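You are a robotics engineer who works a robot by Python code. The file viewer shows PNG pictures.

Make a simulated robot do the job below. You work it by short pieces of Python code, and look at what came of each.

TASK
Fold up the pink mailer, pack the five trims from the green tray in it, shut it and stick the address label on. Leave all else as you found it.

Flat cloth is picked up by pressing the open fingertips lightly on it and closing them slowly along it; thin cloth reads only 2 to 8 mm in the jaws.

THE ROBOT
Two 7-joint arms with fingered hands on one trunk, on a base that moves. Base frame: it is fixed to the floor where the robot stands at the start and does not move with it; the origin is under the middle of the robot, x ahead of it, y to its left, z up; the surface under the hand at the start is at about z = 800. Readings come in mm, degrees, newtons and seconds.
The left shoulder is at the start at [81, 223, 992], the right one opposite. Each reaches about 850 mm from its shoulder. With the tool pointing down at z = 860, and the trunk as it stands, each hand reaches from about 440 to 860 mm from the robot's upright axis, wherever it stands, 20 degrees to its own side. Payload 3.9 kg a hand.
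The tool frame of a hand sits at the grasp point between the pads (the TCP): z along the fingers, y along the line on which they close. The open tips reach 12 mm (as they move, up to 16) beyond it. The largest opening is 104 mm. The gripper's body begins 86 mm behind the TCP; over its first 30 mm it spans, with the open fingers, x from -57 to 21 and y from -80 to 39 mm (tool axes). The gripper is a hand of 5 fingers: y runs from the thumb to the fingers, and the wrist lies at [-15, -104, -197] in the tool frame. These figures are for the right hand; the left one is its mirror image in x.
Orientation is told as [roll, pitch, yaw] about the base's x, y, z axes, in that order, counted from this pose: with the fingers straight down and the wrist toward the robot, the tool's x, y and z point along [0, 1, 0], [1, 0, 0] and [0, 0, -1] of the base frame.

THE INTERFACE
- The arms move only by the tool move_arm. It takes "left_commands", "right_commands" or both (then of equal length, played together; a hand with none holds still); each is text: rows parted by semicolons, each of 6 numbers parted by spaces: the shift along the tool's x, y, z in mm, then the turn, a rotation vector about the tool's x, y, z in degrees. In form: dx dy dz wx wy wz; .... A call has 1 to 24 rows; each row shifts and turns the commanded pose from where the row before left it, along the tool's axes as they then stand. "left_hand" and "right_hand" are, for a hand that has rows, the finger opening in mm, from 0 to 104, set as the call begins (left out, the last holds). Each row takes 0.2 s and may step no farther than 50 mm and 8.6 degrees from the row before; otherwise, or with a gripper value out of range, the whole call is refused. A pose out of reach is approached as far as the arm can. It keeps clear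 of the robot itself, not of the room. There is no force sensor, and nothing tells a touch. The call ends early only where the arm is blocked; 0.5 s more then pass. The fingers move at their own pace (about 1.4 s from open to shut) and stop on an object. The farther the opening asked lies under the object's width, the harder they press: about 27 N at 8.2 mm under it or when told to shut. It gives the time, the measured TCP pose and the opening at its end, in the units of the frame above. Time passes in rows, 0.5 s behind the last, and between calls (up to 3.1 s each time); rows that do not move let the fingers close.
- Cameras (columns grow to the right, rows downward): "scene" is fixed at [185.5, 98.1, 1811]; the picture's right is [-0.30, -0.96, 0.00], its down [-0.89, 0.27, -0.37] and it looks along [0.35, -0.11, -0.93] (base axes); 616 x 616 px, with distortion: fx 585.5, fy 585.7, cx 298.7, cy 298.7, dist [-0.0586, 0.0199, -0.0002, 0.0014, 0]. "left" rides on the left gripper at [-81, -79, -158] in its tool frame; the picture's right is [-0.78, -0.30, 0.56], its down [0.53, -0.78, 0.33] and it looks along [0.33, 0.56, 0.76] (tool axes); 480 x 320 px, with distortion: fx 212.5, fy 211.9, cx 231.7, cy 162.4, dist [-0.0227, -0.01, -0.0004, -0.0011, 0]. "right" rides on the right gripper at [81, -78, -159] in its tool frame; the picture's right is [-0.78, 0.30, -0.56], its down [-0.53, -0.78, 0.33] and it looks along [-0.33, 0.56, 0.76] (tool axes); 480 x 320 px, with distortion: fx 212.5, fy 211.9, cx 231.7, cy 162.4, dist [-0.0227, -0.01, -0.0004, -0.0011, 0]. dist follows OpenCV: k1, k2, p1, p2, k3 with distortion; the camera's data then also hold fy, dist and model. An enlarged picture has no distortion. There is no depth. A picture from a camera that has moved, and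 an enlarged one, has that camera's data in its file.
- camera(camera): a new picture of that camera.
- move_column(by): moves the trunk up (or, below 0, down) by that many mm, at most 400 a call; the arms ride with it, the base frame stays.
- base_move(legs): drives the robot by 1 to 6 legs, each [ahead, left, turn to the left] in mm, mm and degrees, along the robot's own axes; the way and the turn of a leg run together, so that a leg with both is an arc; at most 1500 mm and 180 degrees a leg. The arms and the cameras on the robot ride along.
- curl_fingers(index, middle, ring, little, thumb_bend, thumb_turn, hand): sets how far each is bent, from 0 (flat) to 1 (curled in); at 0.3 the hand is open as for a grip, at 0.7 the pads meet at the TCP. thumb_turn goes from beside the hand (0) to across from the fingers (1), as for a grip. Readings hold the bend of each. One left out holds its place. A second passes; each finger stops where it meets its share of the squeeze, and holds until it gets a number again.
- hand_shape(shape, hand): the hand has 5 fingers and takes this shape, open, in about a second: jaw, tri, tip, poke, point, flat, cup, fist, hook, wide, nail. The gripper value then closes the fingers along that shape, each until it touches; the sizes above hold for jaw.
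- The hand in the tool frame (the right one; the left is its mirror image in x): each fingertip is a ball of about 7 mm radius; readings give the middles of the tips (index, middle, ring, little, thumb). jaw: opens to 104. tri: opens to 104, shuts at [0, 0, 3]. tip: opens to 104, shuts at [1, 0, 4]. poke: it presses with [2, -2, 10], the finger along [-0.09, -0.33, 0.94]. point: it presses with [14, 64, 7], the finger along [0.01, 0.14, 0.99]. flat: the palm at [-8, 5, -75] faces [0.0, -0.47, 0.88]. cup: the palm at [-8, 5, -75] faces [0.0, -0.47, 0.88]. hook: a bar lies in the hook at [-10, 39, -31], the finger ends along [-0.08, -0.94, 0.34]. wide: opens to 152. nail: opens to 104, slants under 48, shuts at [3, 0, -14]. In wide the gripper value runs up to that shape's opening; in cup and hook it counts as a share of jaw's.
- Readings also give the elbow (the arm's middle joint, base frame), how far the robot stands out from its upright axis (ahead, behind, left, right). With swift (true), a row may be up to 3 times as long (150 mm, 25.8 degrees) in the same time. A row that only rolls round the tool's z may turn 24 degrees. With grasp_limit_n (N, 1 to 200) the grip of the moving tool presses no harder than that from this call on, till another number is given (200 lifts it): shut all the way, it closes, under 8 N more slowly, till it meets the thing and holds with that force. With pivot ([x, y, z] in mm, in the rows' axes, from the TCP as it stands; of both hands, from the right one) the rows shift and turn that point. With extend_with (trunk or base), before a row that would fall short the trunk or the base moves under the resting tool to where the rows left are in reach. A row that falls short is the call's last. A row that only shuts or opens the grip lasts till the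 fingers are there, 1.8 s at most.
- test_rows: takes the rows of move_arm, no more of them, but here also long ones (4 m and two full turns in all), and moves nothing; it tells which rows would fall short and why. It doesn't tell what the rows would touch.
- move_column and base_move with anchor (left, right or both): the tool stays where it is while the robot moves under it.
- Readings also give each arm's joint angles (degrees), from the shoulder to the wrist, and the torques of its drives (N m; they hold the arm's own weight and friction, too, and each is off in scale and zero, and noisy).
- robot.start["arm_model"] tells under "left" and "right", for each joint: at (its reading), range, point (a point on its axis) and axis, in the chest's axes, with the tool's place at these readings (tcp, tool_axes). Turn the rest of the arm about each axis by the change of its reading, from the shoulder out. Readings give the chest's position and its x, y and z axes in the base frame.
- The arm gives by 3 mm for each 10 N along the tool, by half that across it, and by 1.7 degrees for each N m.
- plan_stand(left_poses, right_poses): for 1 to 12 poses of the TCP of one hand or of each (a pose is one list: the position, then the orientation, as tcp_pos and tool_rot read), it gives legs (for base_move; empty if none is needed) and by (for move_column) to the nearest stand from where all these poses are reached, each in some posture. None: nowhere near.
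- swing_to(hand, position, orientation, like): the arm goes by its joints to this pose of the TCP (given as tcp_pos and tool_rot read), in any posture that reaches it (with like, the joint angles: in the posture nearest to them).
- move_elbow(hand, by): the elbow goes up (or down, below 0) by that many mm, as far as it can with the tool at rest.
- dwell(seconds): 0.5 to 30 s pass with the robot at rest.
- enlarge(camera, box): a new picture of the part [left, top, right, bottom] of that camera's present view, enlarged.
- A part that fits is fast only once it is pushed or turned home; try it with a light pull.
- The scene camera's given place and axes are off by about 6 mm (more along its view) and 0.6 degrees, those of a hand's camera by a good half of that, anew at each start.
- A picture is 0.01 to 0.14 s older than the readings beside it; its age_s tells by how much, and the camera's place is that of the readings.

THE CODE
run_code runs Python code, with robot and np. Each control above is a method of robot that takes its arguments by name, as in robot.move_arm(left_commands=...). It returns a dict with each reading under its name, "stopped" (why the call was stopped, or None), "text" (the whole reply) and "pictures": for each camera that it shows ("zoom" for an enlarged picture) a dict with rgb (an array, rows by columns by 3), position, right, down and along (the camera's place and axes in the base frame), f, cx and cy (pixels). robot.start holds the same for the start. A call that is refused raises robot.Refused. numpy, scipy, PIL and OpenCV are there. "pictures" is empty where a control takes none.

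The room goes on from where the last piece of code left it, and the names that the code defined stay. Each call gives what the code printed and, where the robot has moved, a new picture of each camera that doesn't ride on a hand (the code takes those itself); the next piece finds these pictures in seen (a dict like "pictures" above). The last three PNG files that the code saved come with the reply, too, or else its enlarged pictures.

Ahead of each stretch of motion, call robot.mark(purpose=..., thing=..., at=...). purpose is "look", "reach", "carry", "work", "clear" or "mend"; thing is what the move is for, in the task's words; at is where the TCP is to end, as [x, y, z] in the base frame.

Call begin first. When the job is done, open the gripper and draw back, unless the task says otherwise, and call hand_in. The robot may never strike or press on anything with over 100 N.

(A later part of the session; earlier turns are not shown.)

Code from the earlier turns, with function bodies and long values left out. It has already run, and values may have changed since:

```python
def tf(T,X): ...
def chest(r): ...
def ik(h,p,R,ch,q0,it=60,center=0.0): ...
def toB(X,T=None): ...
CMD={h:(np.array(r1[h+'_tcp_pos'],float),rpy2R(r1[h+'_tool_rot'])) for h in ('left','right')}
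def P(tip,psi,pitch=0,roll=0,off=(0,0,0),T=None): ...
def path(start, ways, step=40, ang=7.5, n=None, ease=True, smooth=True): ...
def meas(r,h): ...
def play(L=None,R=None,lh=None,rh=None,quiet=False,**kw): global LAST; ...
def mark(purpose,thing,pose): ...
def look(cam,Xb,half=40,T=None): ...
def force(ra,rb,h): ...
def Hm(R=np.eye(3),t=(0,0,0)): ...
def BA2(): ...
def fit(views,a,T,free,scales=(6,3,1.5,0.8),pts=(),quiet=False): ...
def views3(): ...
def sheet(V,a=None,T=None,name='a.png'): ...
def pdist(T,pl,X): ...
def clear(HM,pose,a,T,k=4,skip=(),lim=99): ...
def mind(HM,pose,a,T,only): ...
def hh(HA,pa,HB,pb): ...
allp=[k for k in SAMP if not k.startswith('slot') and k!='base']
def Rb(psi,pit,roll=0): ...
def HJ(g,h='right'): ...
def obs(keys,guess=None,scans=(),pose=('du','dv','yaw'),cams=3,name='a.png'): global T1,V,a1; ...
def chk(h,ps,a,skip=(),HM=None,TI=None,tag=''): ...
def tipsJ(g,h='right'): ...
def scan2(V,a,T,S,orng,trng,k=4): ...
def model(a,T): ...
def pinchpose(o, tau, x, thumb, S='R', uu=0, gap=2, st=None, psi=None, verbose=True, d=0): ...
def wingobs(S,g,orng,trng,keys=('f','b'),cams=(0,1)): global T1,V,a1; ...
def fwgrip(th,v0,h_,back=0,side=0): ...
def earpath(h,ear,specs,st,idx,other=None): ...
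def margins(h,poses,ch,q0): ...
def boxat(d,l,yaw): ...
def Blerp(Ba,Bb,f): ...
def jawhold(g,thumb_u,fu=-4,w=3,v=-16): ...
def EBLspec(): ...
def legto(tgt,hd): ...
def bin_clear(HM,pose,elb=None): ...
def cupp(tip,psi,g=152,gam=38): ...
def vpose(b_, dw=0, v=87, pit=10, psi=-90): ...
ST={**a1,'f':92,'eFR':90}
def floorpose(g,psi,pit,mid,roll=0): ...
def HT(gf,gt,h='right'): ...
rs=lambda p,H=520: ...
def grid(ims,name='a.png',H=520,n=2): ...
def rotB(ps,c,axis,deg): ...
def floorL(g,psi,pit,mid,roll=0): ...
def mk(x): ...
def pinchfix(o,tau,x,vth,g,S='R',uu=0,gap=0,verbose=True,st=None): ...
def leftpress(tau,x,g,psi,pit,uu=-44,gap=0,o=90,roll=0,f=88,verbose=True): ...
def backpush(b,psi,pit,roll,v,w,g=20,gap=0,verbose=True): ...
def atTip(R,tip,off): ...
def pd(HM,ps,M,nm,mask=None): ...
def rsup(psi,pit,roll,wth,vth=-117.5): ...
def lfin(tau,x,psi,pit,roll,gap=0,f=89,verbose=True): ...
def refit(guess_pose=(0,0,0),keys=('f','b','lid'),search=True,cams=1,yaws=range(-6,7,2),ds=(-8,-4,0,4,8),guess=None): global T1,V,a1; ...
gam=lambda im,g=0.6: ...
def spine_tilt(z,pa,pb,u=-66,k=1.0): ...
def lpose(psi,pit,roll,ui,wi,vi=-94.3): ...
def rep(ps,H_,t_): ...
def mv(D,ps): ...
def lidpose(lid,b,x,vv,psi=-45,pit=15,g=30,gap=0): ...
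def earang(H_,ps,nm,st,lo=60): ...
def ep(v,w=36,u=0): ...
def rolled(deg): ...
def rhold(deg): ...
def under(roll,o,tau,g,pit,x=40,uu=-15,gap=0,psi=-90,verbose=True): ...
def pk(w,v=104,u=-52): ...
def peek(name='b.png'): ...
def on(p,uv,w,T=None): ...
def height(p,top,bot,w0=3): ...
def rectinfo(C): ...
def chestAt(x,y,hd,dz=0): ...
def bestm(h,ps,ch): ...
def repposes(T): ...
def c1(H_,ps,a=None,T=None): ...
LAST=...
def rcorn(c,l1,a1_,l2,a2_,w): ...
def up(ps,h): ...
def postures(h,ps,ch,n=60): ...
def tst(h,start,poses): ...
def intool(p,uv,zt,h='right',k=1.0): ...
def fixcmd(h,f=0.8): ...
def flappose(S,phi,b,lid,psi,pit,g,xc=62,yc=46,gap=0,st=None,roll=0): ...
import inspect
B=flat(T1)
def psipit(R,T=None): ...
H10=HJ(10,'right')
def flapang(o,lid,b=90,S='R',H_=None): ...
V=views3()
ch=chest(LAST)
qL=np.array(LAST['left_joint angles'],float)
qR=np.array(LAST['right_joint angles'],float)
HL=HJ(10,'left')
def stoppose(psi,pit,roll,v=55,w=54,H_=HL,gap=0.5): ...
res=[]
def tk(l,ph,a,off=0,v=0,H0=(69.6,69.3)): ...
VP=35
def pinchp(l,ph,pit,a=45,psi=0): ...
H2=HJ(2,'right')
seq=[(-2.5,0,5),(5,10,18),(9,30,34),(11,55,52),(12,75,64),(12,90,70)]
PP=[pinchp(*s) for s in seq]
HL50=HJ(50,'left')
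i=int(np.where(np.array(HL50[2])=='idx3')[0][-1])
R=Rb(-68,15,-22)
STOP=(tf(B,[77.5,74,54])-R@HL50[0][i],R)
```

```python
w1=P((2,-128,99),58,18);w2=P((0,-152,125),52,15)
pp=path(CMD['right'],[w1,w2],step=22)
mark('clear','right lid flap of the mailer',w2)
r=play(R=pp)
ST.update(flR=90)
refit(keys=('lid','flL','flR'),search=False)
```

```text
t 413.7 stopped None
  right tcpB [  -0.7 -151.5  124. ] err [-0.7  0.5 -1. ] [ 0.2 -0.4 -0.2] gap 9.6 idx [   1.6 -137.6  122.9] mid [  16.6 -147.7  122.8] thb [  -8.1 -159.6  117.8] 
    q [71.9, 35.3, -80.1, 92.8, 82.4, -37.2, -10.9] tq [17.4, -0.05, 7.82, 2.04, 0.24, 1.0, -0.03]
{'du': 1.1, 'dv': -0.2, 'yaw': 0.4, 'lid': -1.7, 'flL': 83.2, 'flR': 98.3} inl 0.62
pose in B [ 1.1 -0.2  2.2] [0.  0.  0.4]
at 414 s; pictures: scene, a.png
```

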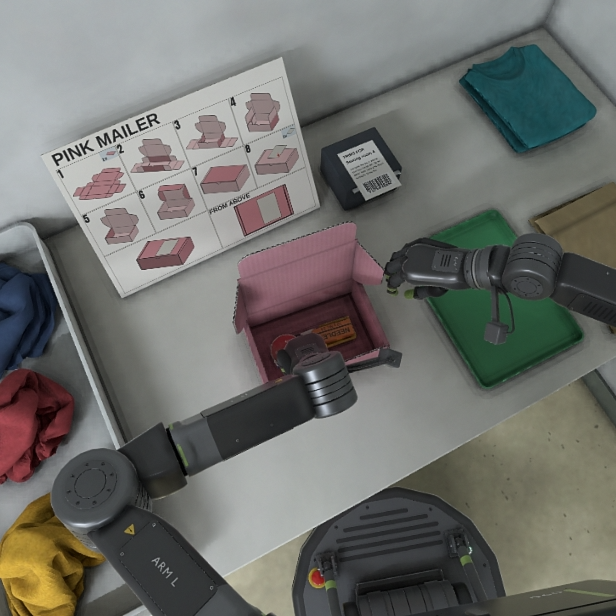

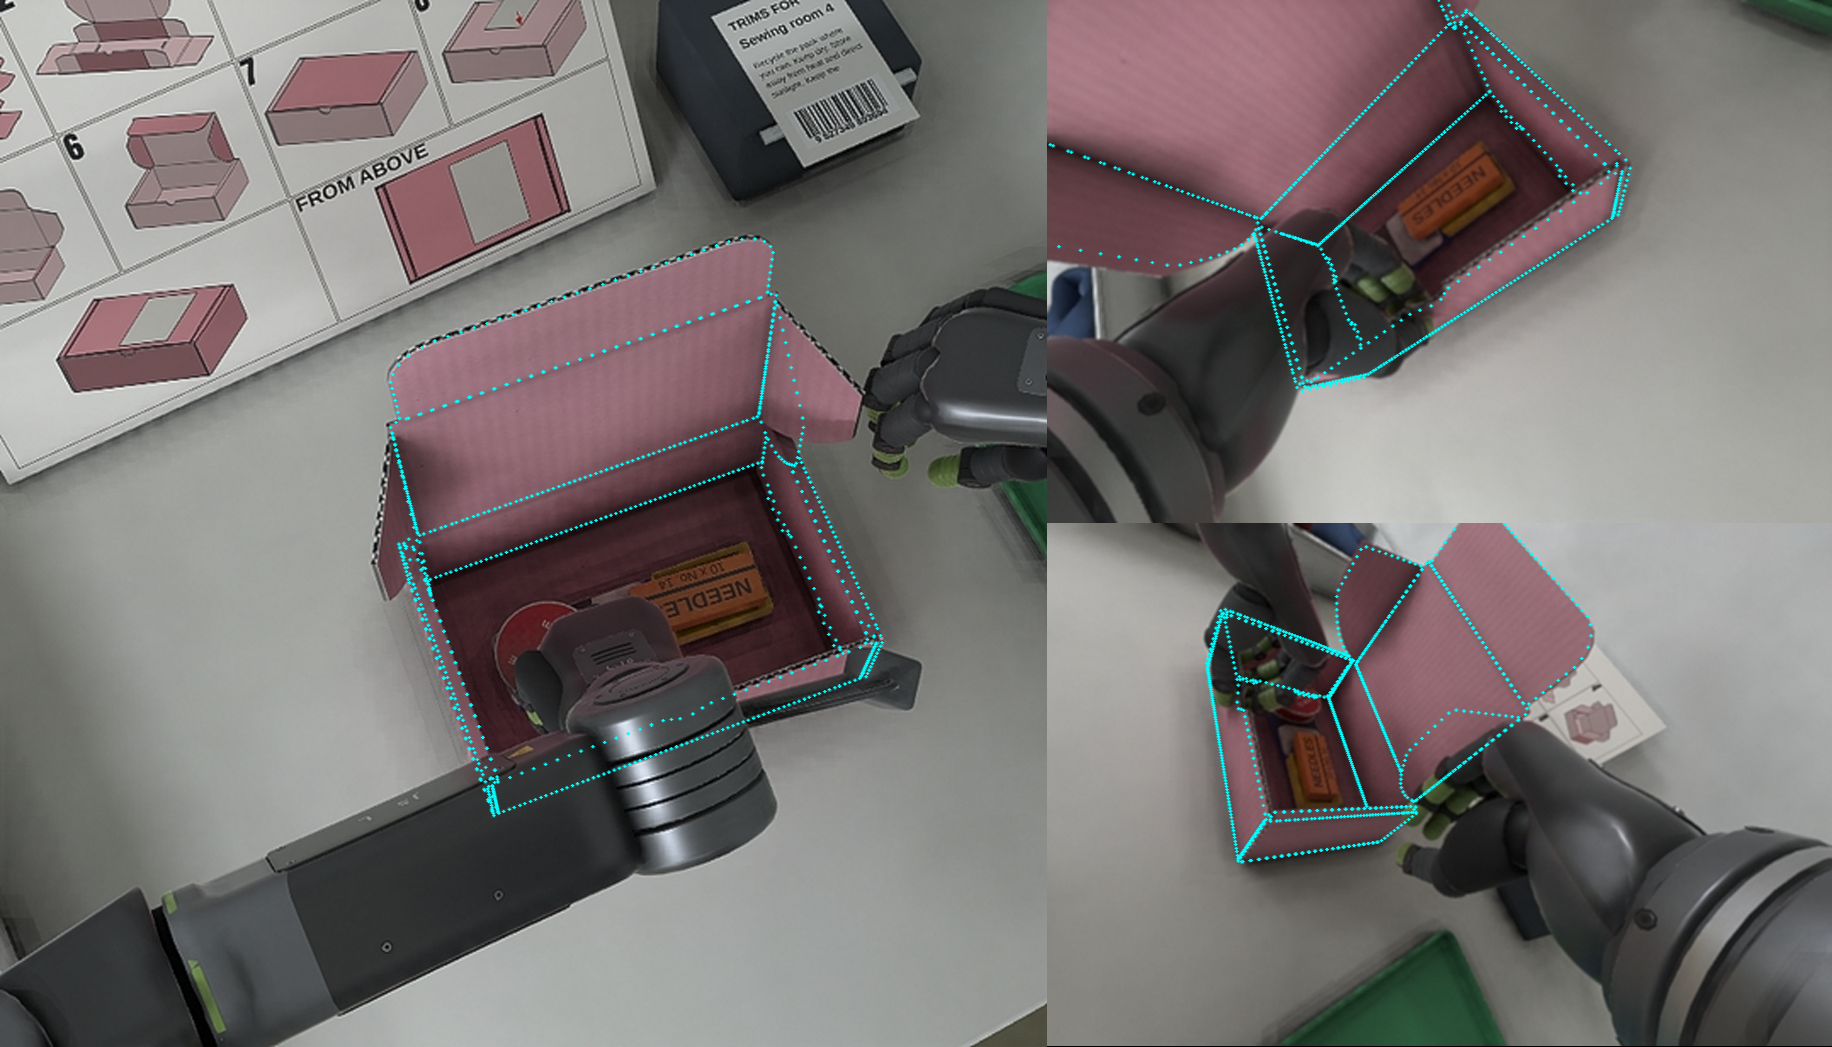

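```python
a={**ST,'flR':58}
a1,T1=fit(V[:1],a,B@Hm(t=(0,0,2.2)),['b','lid','flL','flR'],scales=(5,3,1.5,0.8));sheet(V,a1,T1)
print(clear(H10,meas(LAST,'right'),a1,B,3))
z1=look('scene',[40,-110,140],70);z2=look('right',[40,-110,140],70)
grid([z1['rgb'],z2['rgb']],'b.png',700,2)
```

```text
{'b': 89.3, 'lid': -1.9, 'flL': 83.3, 'flR': 66.7} inl 0.6
[(2.1, 'idx1', 'flR', 'out', (70, 90)), (2.1, 'idx2', 'flR', 'out', (70, 90)), (2.1, 'mid1', 'flR', 'out', (52, 88))]
at 414 s; pictures: a.png, b.png
```

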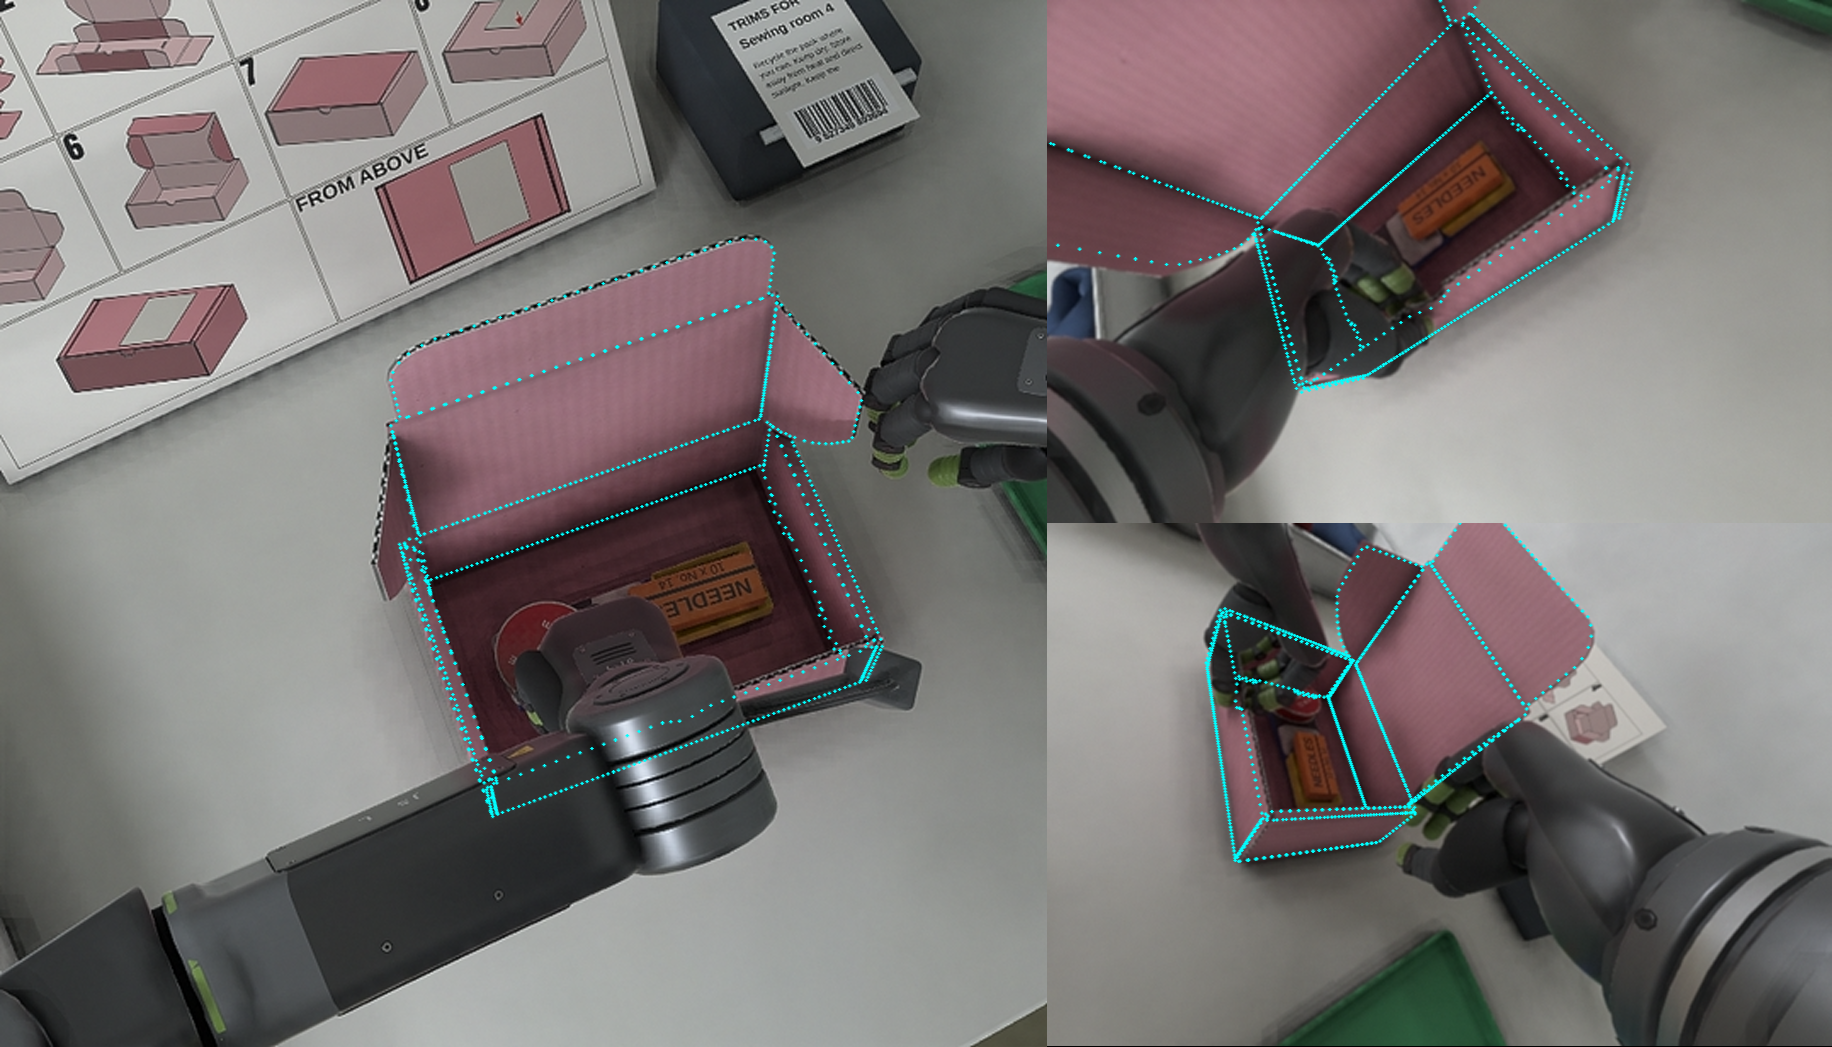

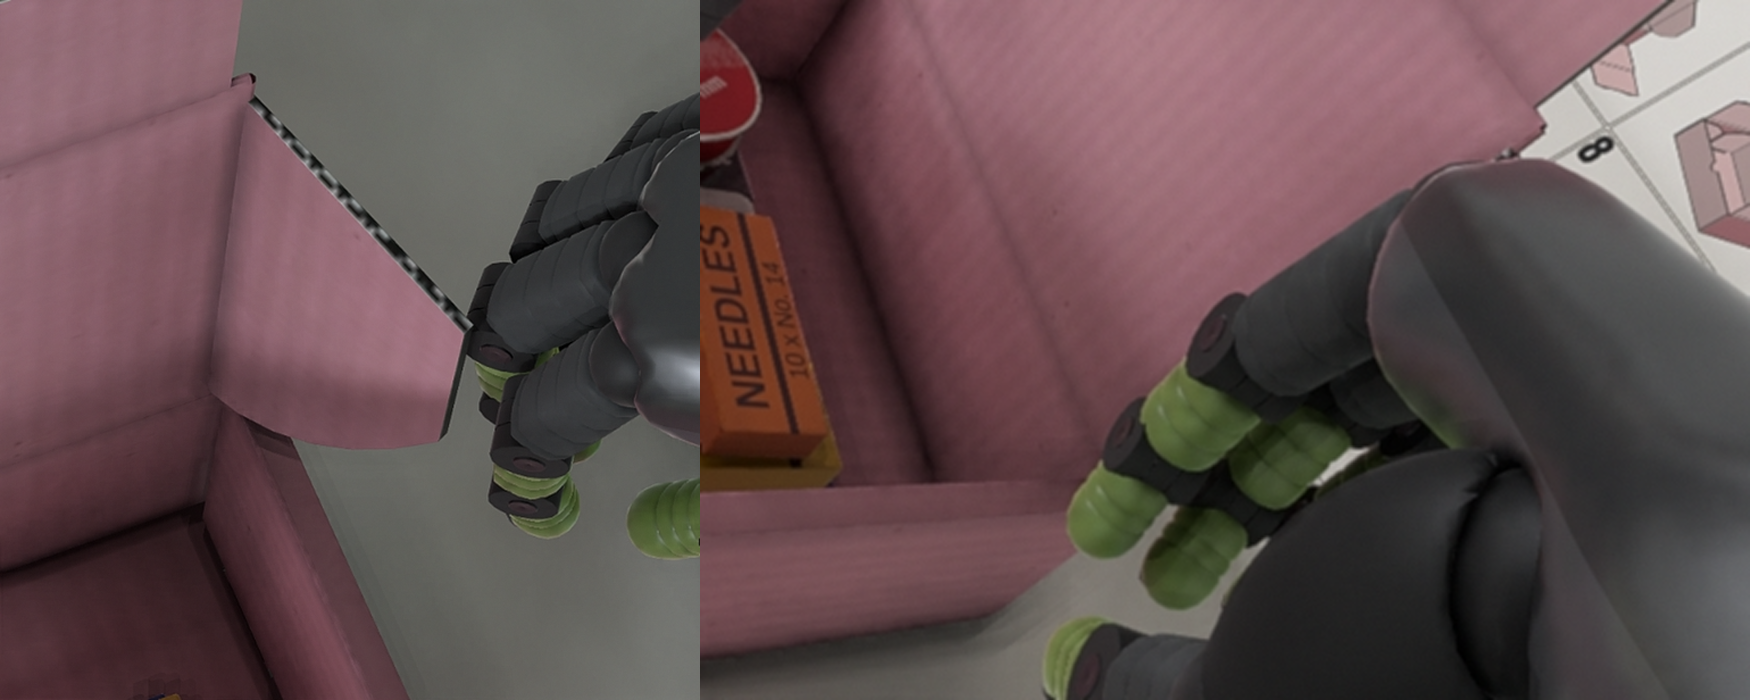

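```python
ST.update(flR=66.7,lid=-2,b=89.4,flL=83.3)
ch=chest(LAST);qR=np.array(LAST['right_joint angles'],float);HLc=HJ(2,'left');pl_=meas(LAST,'left')
res=[]
for psi in (35,45,55,65):
  for pit in (18,30,42,54):
    for roll in (-30,-15,0,15,30):
        ps,part,x,y,oth=flappose('R',165,89.4,-10,psi,pit,10,xc=62,yc=47,roll=roll)
        d=hh(H10,ps,HLc,pl_)
        if x>=36 and oth[0]>3 and d[0]>12:
            m=margins('right',[ps],ch,qR)[0]
            res.append((psi,pit,roll,part,x,y,oth,d,m,toB(ps[0][None],B)[0].round()))
for r_ in res: print(r_)
```

```text
(35, 18, 30, 'ring1', 46, 62, (11.8, 'ring1', 'lid'), (22.8, 'cam', 'cam'), 45, array([ 10., -36., 112.]))
(35, 42, -30, 'mid2', 46, 62, (10.6, 'ring2', 'lid'), (46.8, 'flange', 'cam'), 42, array([ 44., -67., 111.]))
(35, 42, -15, 'mid2', 46, 62, (8.5, 'ring2', 'lid'), (42.1, 'cam', 'cam'), 42, array([ 41., -62., 111.]))
(35, 42, 0, 'ring2', 46, 62, (11.9, 'ring2', 'lid'), (22.5, 'cam', 'cam'), 40, array([ 31., -42., 109.]))
(35, 54, -30, 'mid2', 46, 62, (7.5, 'ring3', 'lid'), (63.9, 'palm', 'palm'), 40, array([ 49., -66., 107.]))
(35, 54, -15, 'mid2', 46, 62, (7.5, 'ring3', 'lid'), (72.3, 'palm', 'palm'), 39, array([ 45., -61., 107.]))
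(35, 54, 0, 'ring2', 46, 62, (11.9, 'ring2', 'lid'), (55.9, 'th2', 'idx1'), 36, array([ 36., -39., 106.]))
(35, 54, 15, 'ring2', 46, 62, (11.9, 'ring2', 'lid'), (34.1, 'cam', 'cam'), 35, array([ 32., -33., 114.]))
(35, 54, 30, 'ring2', 46, 62, (11.9, 'ring2', 'lid'), (14.0, 'cam', 'cam'), 34, array([ 30., -30., 123.]))
(45, 18, 15, 'ring1', 46, 62, (9.7, 'lit1', 'lid'), (13.0, 'cam', 'cam'), 44, array([ 13., -50., 101.]))
(45, 18, 30, 'ring1', 46, 62, (8.4, 'lit1', 'lid'), (44.4, 'idx3', 'idx1'), 43, array([  8., -45., 112.]))
(45, 30, -30, 'ring2', 46, 62, (11.9, 'ring2', 'lid'), (33.6, 'wrist', 'cam'), 44, array([ 36., -60., 103.]))
(45, 30, -15, 'ring2', 46, 62, (11.9, 'ring2', 'lid'), (19.9, 'cam', 'cam'), 45, array([ 31., -55., 107.]))
(45, 30, 15, 'ring2', 46, 62, (8.5, 'lit2', 'lid'), (18.1, 'cam', 'cam'), 47, array([ 23., -47., 121.]))
(45, 30, 30, 'ring1', 46, 62, (10.1, 'lit1', 'lid'), (29.4, 'cam', 'cam'), 45, array([ 13., -36., 107.]))
(45, 42, -30, 'ring2', 46, 62, (10.0, 'ring3', 'lid'), (53.7, 'idx1', 'palm'), 44, array([ 41., -59.,  99.]))
(45, 42, -15, 'ring2', 46, 62, (11.9, 'ring2', 'lid'), (56.8, 'cam', 'cam'), 45, array([ 35., -52., 103.]))
(45, 42, 0, 'ring2', 46, 62, (11.8, 'lit3', 'lid'), (35.2, 'cam', 'cam'), 46, array([ 30., -47., 109.]))
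(45, 42, 15, 'ring2', 46, 62, (10.2, 'lit2', 'lid'), (25.6, 'cam', 'cam'), 47, array([ 26., -43., 117.]))
(45, 42, 30, 'ring2', 46, 62, (8.7, 'lit2', 'lid'), (33.4, 'cam', 'cam'), 47, array([ 24., -41., 126.]))
(45, 54, -30, 'ring3', 47, 62, (11.9, 'ring3', 'lid'), (54.1, 'idx1', 'palm'), 44, array([ 44., -46., 111.]))
(45, 54, -15, 'ring3', 47, 62, (11.9, 'ring3', 'lid'), (66.0, 'idx2', 'palm'), 44, array([ 40., -42., 117.]))
(45, 54, 0, 'ring2', 46, 62, (10.2, 'lit3', 'lid'), (61.7, 'idx3', 'idx1'), 46, array([ 34., -43., 106.]))
(45, 54, 15, 'ring2', 46, 62, (11.5, 'lit3', 'lid'), (47.5, 'cam', 'cam'), 47, array([ 29., -39., 114.]))
(45, 54, 30, 'ring2', 46, 62, (10.5, 'lit2', 'lid'), (35.0, 'cam', 'cam'), 47, array([ 26., -36., 123.]))
(55, 18, -30, 'ring2', 46, 62, (11.9, 'ring2', 'lid'), (24.8, 'camarm', 'cam'), 44, array([ 34., -66., 107.]))
(55, 18, 15, 'lit1', 46, 62, (11.8, 'lit1', 'lid'), (19.8, 'cam', 'cam'), 41, array([  6., -37.,  96.]))
(55, 18, 30, 'lit1', 46, 62, (11.8, 'lit1', 'lid'), (28.8, 'idx3', 'idx1'), 39, array([ -0., -33., 112.]))
(55, 30, -30, 'ring2', 46, 62, (11.0, 'ring3', 'lid'), (57.0, 'idx1', 'palm'), 47, array([ 38., -65., 103.]))
(55, 30, -15, 'ring2', 46, 62, (9.9, 'lit3', 'lid'), (39.7, 'cam', 'cam'), 48, array([ 32., -60., 107.]))
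(55, 30, 0, 'ring2', 46, 62, (8.1, 'lit2', 'lid'), (34.6, 'cam', 'cam'), 47, array([ 26., -57., 113.]))
(55, 30, 15, 'lit2', 46, 62, (11.9, 'lit2', 'lid'), (28.4, 'cam', 'cam'), 44, array([ 14., -35., 113.]))
(55, 30, 30, 'ring1', 46, 62, (6.3, 'lit1', 'lid'), (44.7, 'idx3', 'idx1'), 42, array([ 10., -45., 107.]))
(55, 42, -30, 'ring3', 47, 62, (11.9, 'ring3', 'lid'), (56.9, 'idx1', 'palm'), 48, array([ 41., -50., 113.]))
(55, 42, -15, 'ring2', 46, 62, (8.1, 'lit3', 'lid'), (63.8, 'idx2', 'palm'), 46, array([ 35., -57., 103.]))
(55, 42, 0, 'ring2', 46, 62, (8.1, 'lit3', 'lid'), (58.9, 'cam', 'cam'), 46, array([ 29., -53., 109.]))
(55, 42, 15, 'ring2', 46, 62, (6.5, 'lit2', 'lid'), (55.1, 'cam', 'cam'), 44, array([ 25., -50., 117.]))
(55, 42, 30, 'lit2', 46, 62, (11.5, 'lit1', 'lid'), (37.3, 'th3', 'idx1'), 41, array([ 15., -26., 125.]))
(55, 54, -30, 'ring3', 47, 62, (11.9, 'ring3', 'lid'), (57.5, 'idx1', 'palm'), 43, array([ 43., -49., 111.]))
(55, 54, -15, 'ring3', 47, 62, (9.6, 'lit3', 'lid'), (65.4, 'idx2', 'palm'), 35, array([ 39., -46., 117.]))
(55, 54, 0, 'ring2', 46, 62, (6.7, 'lit3', 'lid'), (61.5, 'idx3', 'idx1'), 35, array([ 32., -48., 106.]))
(55, 54, 15, 'ring2', 46, 62, (7.6, 'lit2', 'lid'), (58.7, 'th3', 'idx1'), 36, array([ 27., -45., 114.]))
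(55, 54, 30, 'ring2', 46, 62, (6.7, 'lit2', 'lid'), (53.1, 'th3', 'idx1'), 37, array([ 24., -42., 123.]))
(65, 18, -30, 'ring2', 46, 62, (9.8, 'lit3', 'lid'), (45.7, 'cam', 'cam'), 46, array([ 36., -71., 107.]))
(65, 18, -15, 'ring2', 46, 62, (7.6, 'lit3', 'lid'), (36.2, 'cam', 'cam'), 45, array([ 30., -68., 112.]))
(65, 18, 0, 'lit2', 46, 62, (11.9, 'lit2', 'lid'), (33.5, 'cam', 'cam'), 42, array([ 15., -52., 104.]))
(65, 18, 15, 'lit1', 46, 62, (11.8, 'lit1', 'lid'), (36.5, 'idx3', 'idx1'), 39, array([  4., -47.,  96.]))
(65, 18, 30, 'lit1', 46, 62, (8.4, 'palm', 'lid'), (33.6, 'idx3', 'idx1'), 35, array([ -3., -44., 112.]))
(65, 30, -30, 'ring2', 46, 62, (7.7, 'lit3', 'lid'), (60.3, 'idx1', 'palm'), 49, array([ 40., -69., 103.]))
(65, 30, -15, 'lit3', 47, 62, (11.9, 'lit3', 'lid'), (47.8, 'idx2', 'idx1'), 45, array([ 27., -44., 105.]))
(65, 30, 0, 'lit2', 46, 62, (11.9, 'lit2', 'lid'), (45.5, 'idx3', 'idx1'), 43, array([ 18., -46., 101.]))
(65, 30, 15, 'lit2', 46, 62, (11.9, 'lit2', 'lid'), (42.8, 'idx3', 'idx1'), 41, array([ 12., -43., 113.]))
(65, 30, 30, 'lit1', 46, 62, (11.5, 'palm', 'lid'), (29.1, 'idx3', 'idx1'), 37, array([  1., -33., 109.]))
(65, 42, -30, 'ring3', 47, 62, (11.1, 'lit3', 'lid'), (58.6, 'idx1', 'palm'), 43, array([ 41., -54., 113.]))
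(65, 42, -15, 'lit3', 47, 62, (11.9, 'lit3', 'lid'), (48.2, 'idx2', 'idx1'), 41, array([ 29., -41., 104.]))
(65, 42, 0, 'lit3', 47, 62, (11.9, 'lit3', 'lid'), (48.0, 'idx3', 'idx1'), 40, array([ 23., -38., 115.]))
(65, 42, 15, 'lit2', 46, 62, (11.9, 'lit2', 'lid'), (41.4, 'idx3', 'idx1'), 39, array([ 14., -37., 111.]))
(65, 42, 30, 'lit2', 46, 62, (9.4, 'lit1', 'lid'), (43.3, 'th3', 'idx1'), 38, array([ 11., -35., 125.]))
(65, 54, -30, 'ring3', 47, 62, (10.9, 'lit3', 'lid'), (60.6, 'idx2', 'palm'), 33, array([ 42., -53., 111.]))
(65, 54, -15, 'lit3', 47, 62, (11.9, 'lit3', 'lid'), (48.5, 'idx3', 'idx1'), 33, array([ 31., -37., 104.]))
(65, 54, 0, 'lit3', 47, 62, (11.9, 'lit3', 'lid'), (48.3, 'idx3', 'idx1'), 33, array([ 25., -34., 115.]))
(65, 54, 15, 'lit2', 46, 62, (11.9, 'lit2', 'lid'), (41.5, 'idx3', 'idx1'), 33, array([ 17., -30., 111.]))
(65, 54, 30, 'lit2', 46, 62, (11.5, 'lit1', 'lid'), (37.6, 'th3', 'idx1'), 34, array([ 14., -28., 125.]))
at 414 s; pictures: none, as the robot has not moved
```

```python
spec=[(95,1,56,20,0),(118,0,54,26,-3),(138,-3,50,31,-6),(153,-7,47,35,-9),(165,-10,45,37,-10)]
FW=[]
for phi,lid,psi,pit,roll in spec:
    ps,part,x,y,oth=flappose('R',phi,89.4,lid,psi,pit,10,xc=62,yc=47,roll=roll);FW.append(ps)
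    print(phi,toB(ps[0][None],B)[0].round(),part,x,y,oth,hh(H10,ps,HLc,pl_),clear(H10,ps,{**ST,'flR':phi,'lid':lid},B,3))
pp=path(CMD['right'],FW,step=16,ang=5);print(len(pp),tst('right',CMD['right'],pp))
```

```text
95 [  -6. -125.   92.] mid1 46 61 (16.0, 'idx3', 'oR') (91.1, 'cam', 'cam') [(0.0, 'mid1', 'flR', 'out', (46, 61)), (0.0, 'mid2', 'flR', 'out', (46, 61)), (3.5, 'idx1', 'flR', 'out', (67, 63))]
118 [   1. -103.   89.] mid1 46 62 (4.1, 'th3', 'oR') (77.1, 'cam', 'cam') [(-0.0, 'mid1', 'flR', 'out', (46, 62)), (-0.0, 'mid2', 'flR', 'out', (46, 62)), (4.0, 'mid3', 'flR', 'out', (45, 34))]
138 [ 13. -82. 116.] mid2 47 61 (17.4, 'lit2', 'lid') (50.6, 'cam', 'cam') [(0.0, 'mid2', 'flR', 'out', (47, 61)), (0.0, 'mid3', 'flR', 'out', (47, 61)), (0.4, 'mid1', 'flR', 'out', (51, 89))]
153 [ 19. -58. 108.] ring2 46 61 (20.4, 'ring2', 'lid') (38.8, 'cam', 'cam') [(0.0, 'ring2', 'flR', 'out', (46, 61)), (0.0, 'ring3', 'flR', 'out', (46, 61)), (2.6, 'mid2', 'flR', 'out', (62, 54))]
165 [ 31. -52. 106.] ring2 46 62 (11.9, 'ring2', 'lid') (33.6, 'cam', 'cam') [(-0.0, 'ring2', 'flR', 'out', (46, 62)), (-0.0, 'ring3', 'flR', 'out', (46, 62)), (4.2, 'mid2', 'flR', 'out', (61, 53))]
10 every row is in reach
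at 414 s; pictures: scene
```

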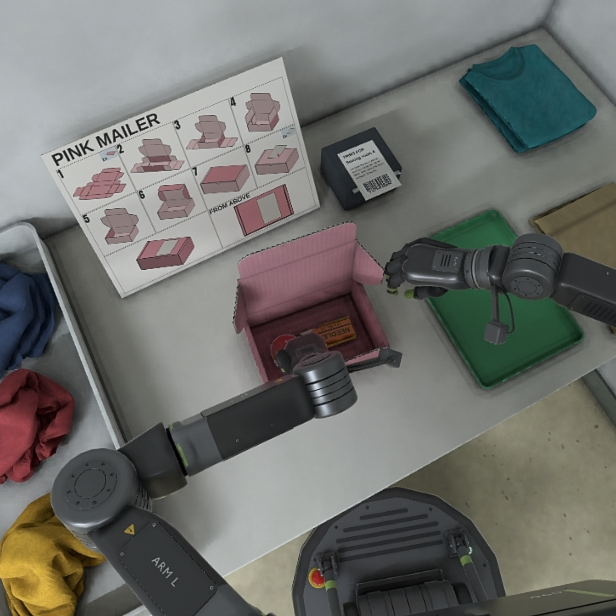

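```python
FW[0]=P((-3,-126,120),54,20,0);FW[1]=P((3,-104,117),53,26,-3);FW[2]=P((12,-80,113),50,31,-6)
print([flapang(o,l,89.4) for o,l in zip(FW,(1,0,-3,-7,-10))])
pp=path(CMD['right'],FW[:4],step=16,ang=5)
mark('mend','right lid flap of the mailer',FW[-1])
rA=LAST
r=play(R=pp)
print(force(rA,r,'right'),force(rA,r,'left'))
V=views3()
a={**ST,'flR':150,'lid':-6}
a1,T1=fit(V[:1],a,B@Hm(t=(0,0,2.2)),['b','lid','flL','flR'],scales=(5,3,1.5,0.8));sheet(V,a1,T1)
```

```text
[(93, 'mid1', array([ 44.,  90., -10.])), (118, 'mid1', array([ 44.,  90., -10.])), (139, 'mid2', array([49., 59., -9.])), (153, 'ring2', array([47., 62., -8.])), (166, 'ring2', array([47., 62., -9.]))]
t 415.7 stopped None
  right tcpB [ 17.8 -60.1 107.3] err [-0.8 -1.9 -0.8] [ 0.1 -0.1 -0.2] gap 9.9 idx [ 20.8 -46.4 109.4] mid [ 34.6 -57.7 112.5] thb [ 12.7 -66.5  97.7] 
    q [50.8, 24.7, -67.6, 94.8, 38.7, -23.3, 6.3] tq [16.04, -1.58, 6.93, 5.12, -0.18, 1.24, 0.06]
[ 4.4 -0.4 -2.1] [ 0.6 -0.3 -0.4]
{'b': 89.4, 'lid': -2.5, 'flL': 83.3, 'flR': 152.1} inl 0.5
at 416 s; pictures: scene, a.png
```

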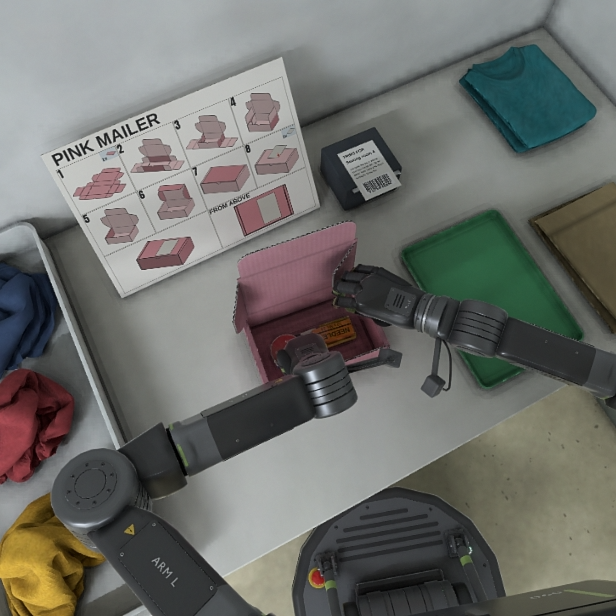

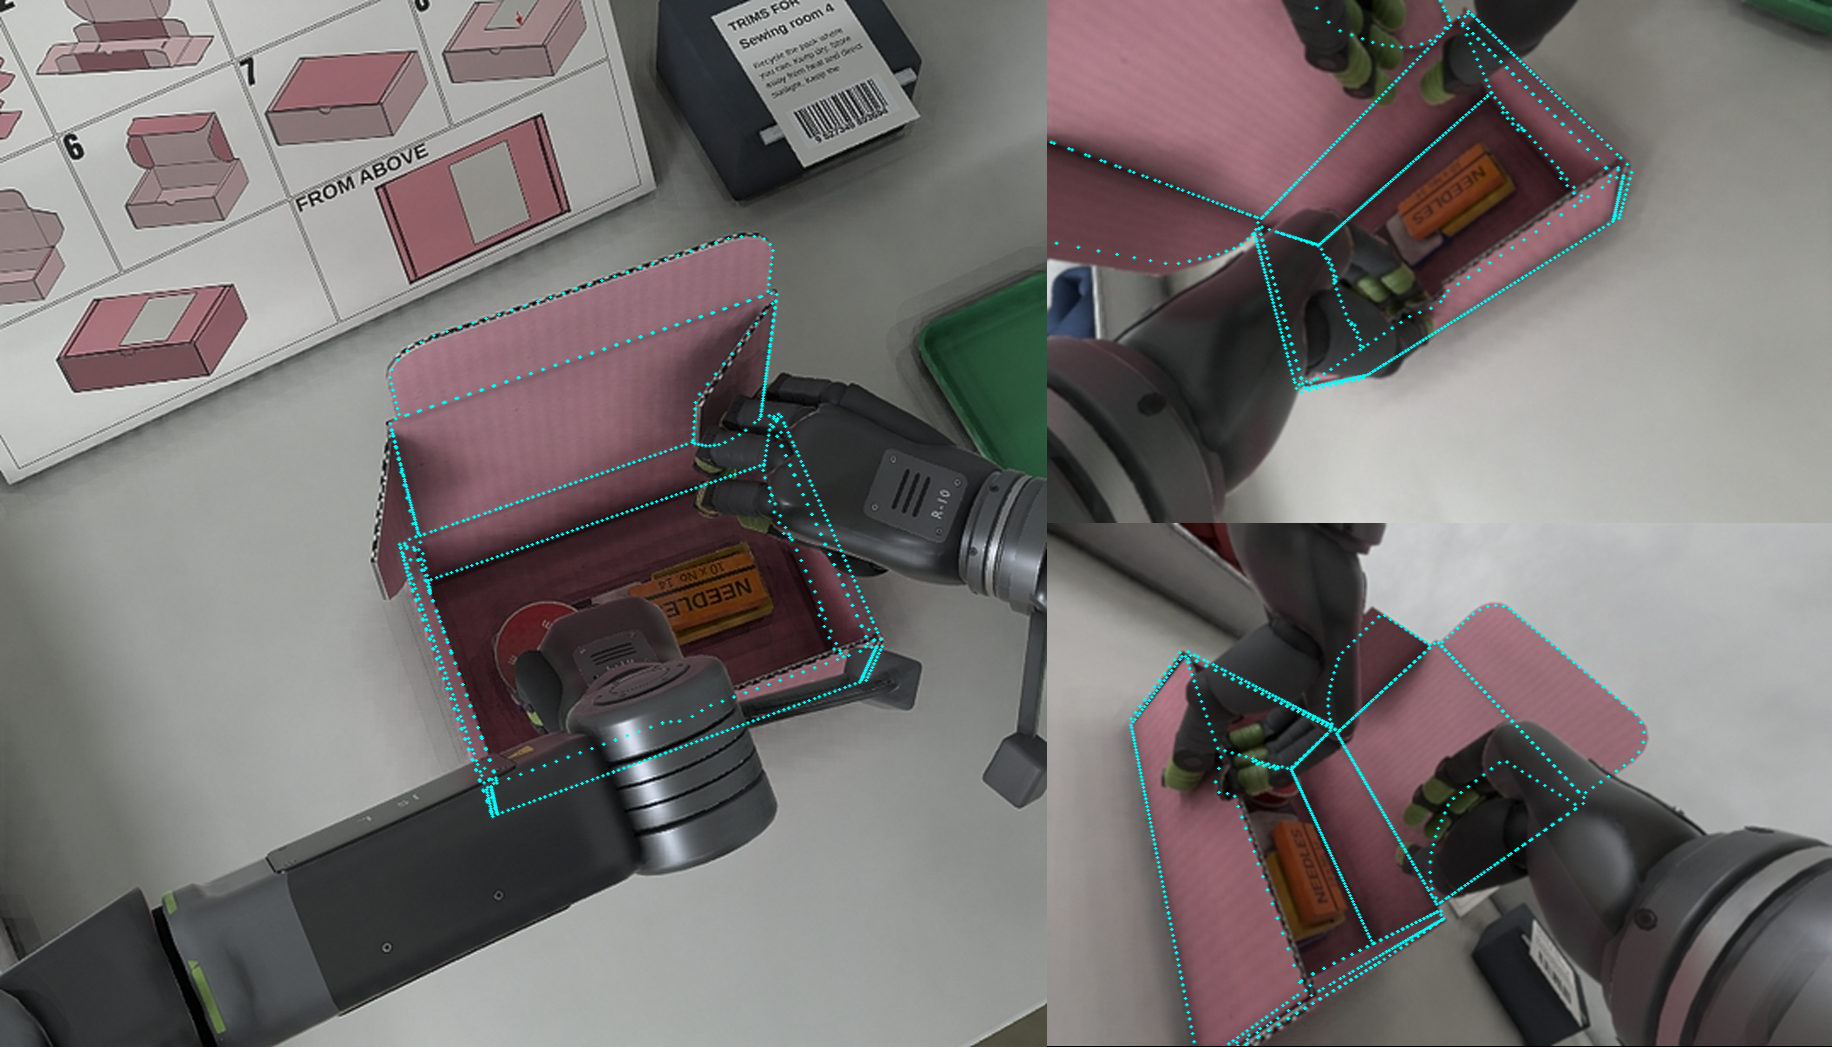

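```python
e9=P((29,-54,106),46,36,-10)
def flapang2(o,lid,b=89.4):
    for phi in range(120,180,1):
        a={**ST,'flR':phi,'lid':lid,'b':b};M=model(a,B);Tp,pl=M['flR'];X=H10[0]@o[1].T+o[0];d,Xl=pdist(Tp,pl,X);d=d-H10[1]-0.9
        if d.min()>0 and (Xl[d.argmin(),2]<0): return (phi,H10[2][d.argmin()],Xl[d.argmin()].round(0))
print(flapang2(CMD['right'],-2.5),flapang2(e9,-2.5),flapang2(e9,-5))
r=play(R=path(CMD['right'],[e9],n=2))
print(force(rA,r,'right'),force(rA,r,'left'))
V=views3()
a={**ST,'flR':165,'lid':-4}
a1,T1=fit(V[:1],a,B@Hm(t=(0,0,2.2)),['b','lid','flL','flR'],scales=(5,3,1.5,0.8));sheet(V,a1,T1)
```

```text
(159, 'ring2', array([44., 64., -9.])) (173, 'ring2', array([43., 63., -9.])) (169, 'ring2', array([44., 63., -9.]))
t 416.6 stopped None
  right tcpB [ 26.8 -54.8 105.5] err [-2.2 -0.8 -0.5] [ 0.3  0.  -0.2] gap 10.5 idx [ 29.9 -41.1 107.7] mid [ 42.7 -52.2 112. ] thb [ 21.7 -61.   95.8] 
    q [49.9, 22.9, -66.7, 92.7, 36.5, -22.3, 6.2] tq [16.44, -1.73, 6.46, 4.73, -0.18, 1.24, 0.06]
[ 3.3 -1.2 -1.4] [ 0.6 -0.4 -0.2]
{'b': 89.0, 'lid': -5.4, 'flL': 83.3, 'flR': 159.4} inl 0.49
at 417 s; pictures: scene, a.png
```

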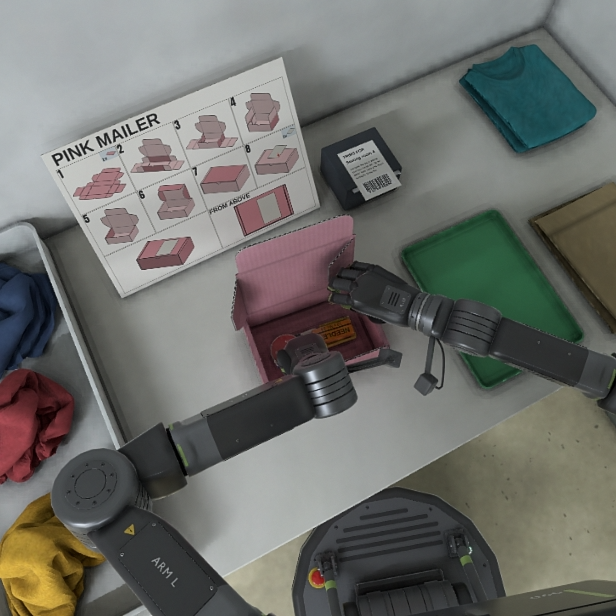

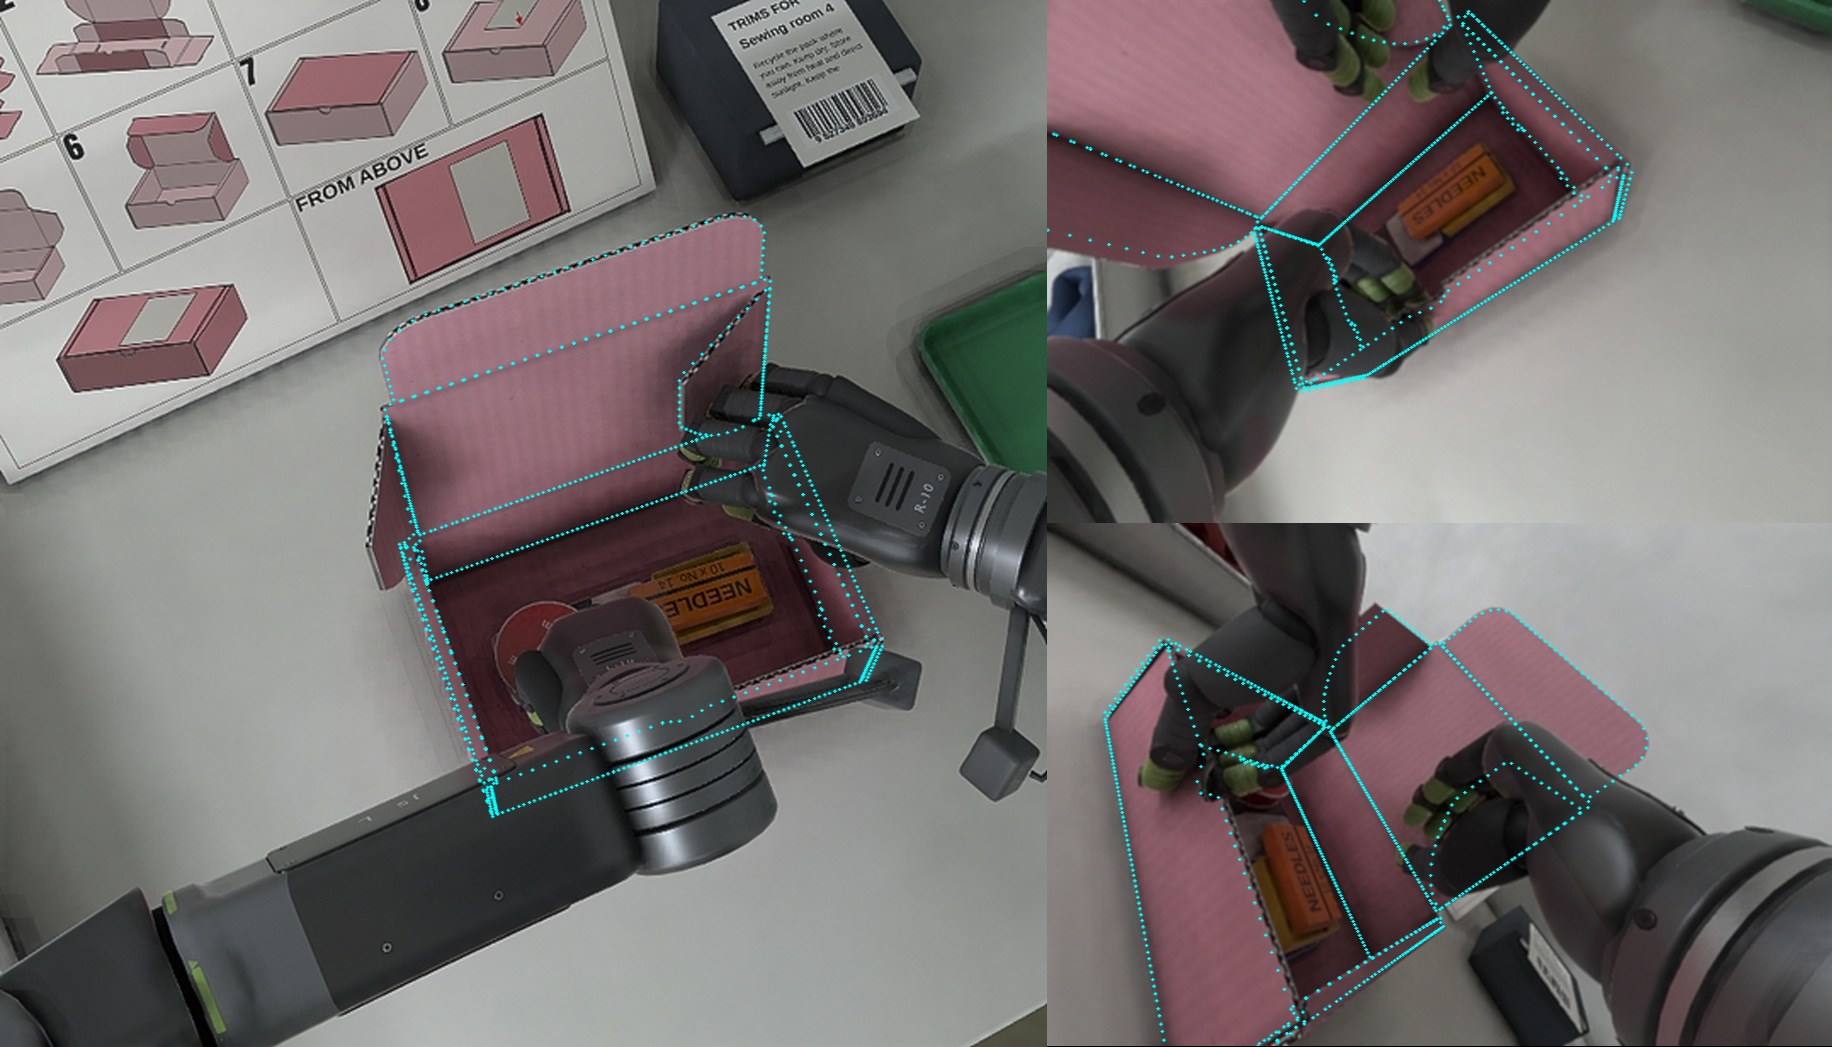

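```python
e10=P((36,-51,102),45,36,-10)
r=play(R=path(CMD['right'],[e10],n=2))
print(force(rA,r,'right'),force(rA,r,'left'))
V=views3()
a={**ST,'flR':165,'lid':-8}
a1,T1=fit(V[:1],a,B@Hm(t=(0,0,2.2)),['b','lid','flL','flR'],scales=(5,3,1.5,0.8));sheet(V,a1,T1)
```

```text
t 417.6 stopped None
  right tcpB [ 35.1 -51.2 100.2] err [-0.9 -0.2 -1.8] [-0.1 -0.   0. ] gap 10.4 idx [ 38.4 -37.6 102.3] mid [ 50.6 -50.8 105.9] thb [ 30.  -57.5  90.5] 
    q [49.8, 21.2, -66.3, 90.5, 35.4, -22.5, 6.2] tq [16.05, -1.89, 6.54, 4.71, -0.17, 1.18, 0.09]
[ 3.4 -1.3 -1.2] [ 0.6 -0.4 -0.2]
{'b': 84.3, 'lid': -5.3, 'flL': 82.6, 'flR': 160.6} inl 0.44
at 418 s; pictures: scene, a.png
```

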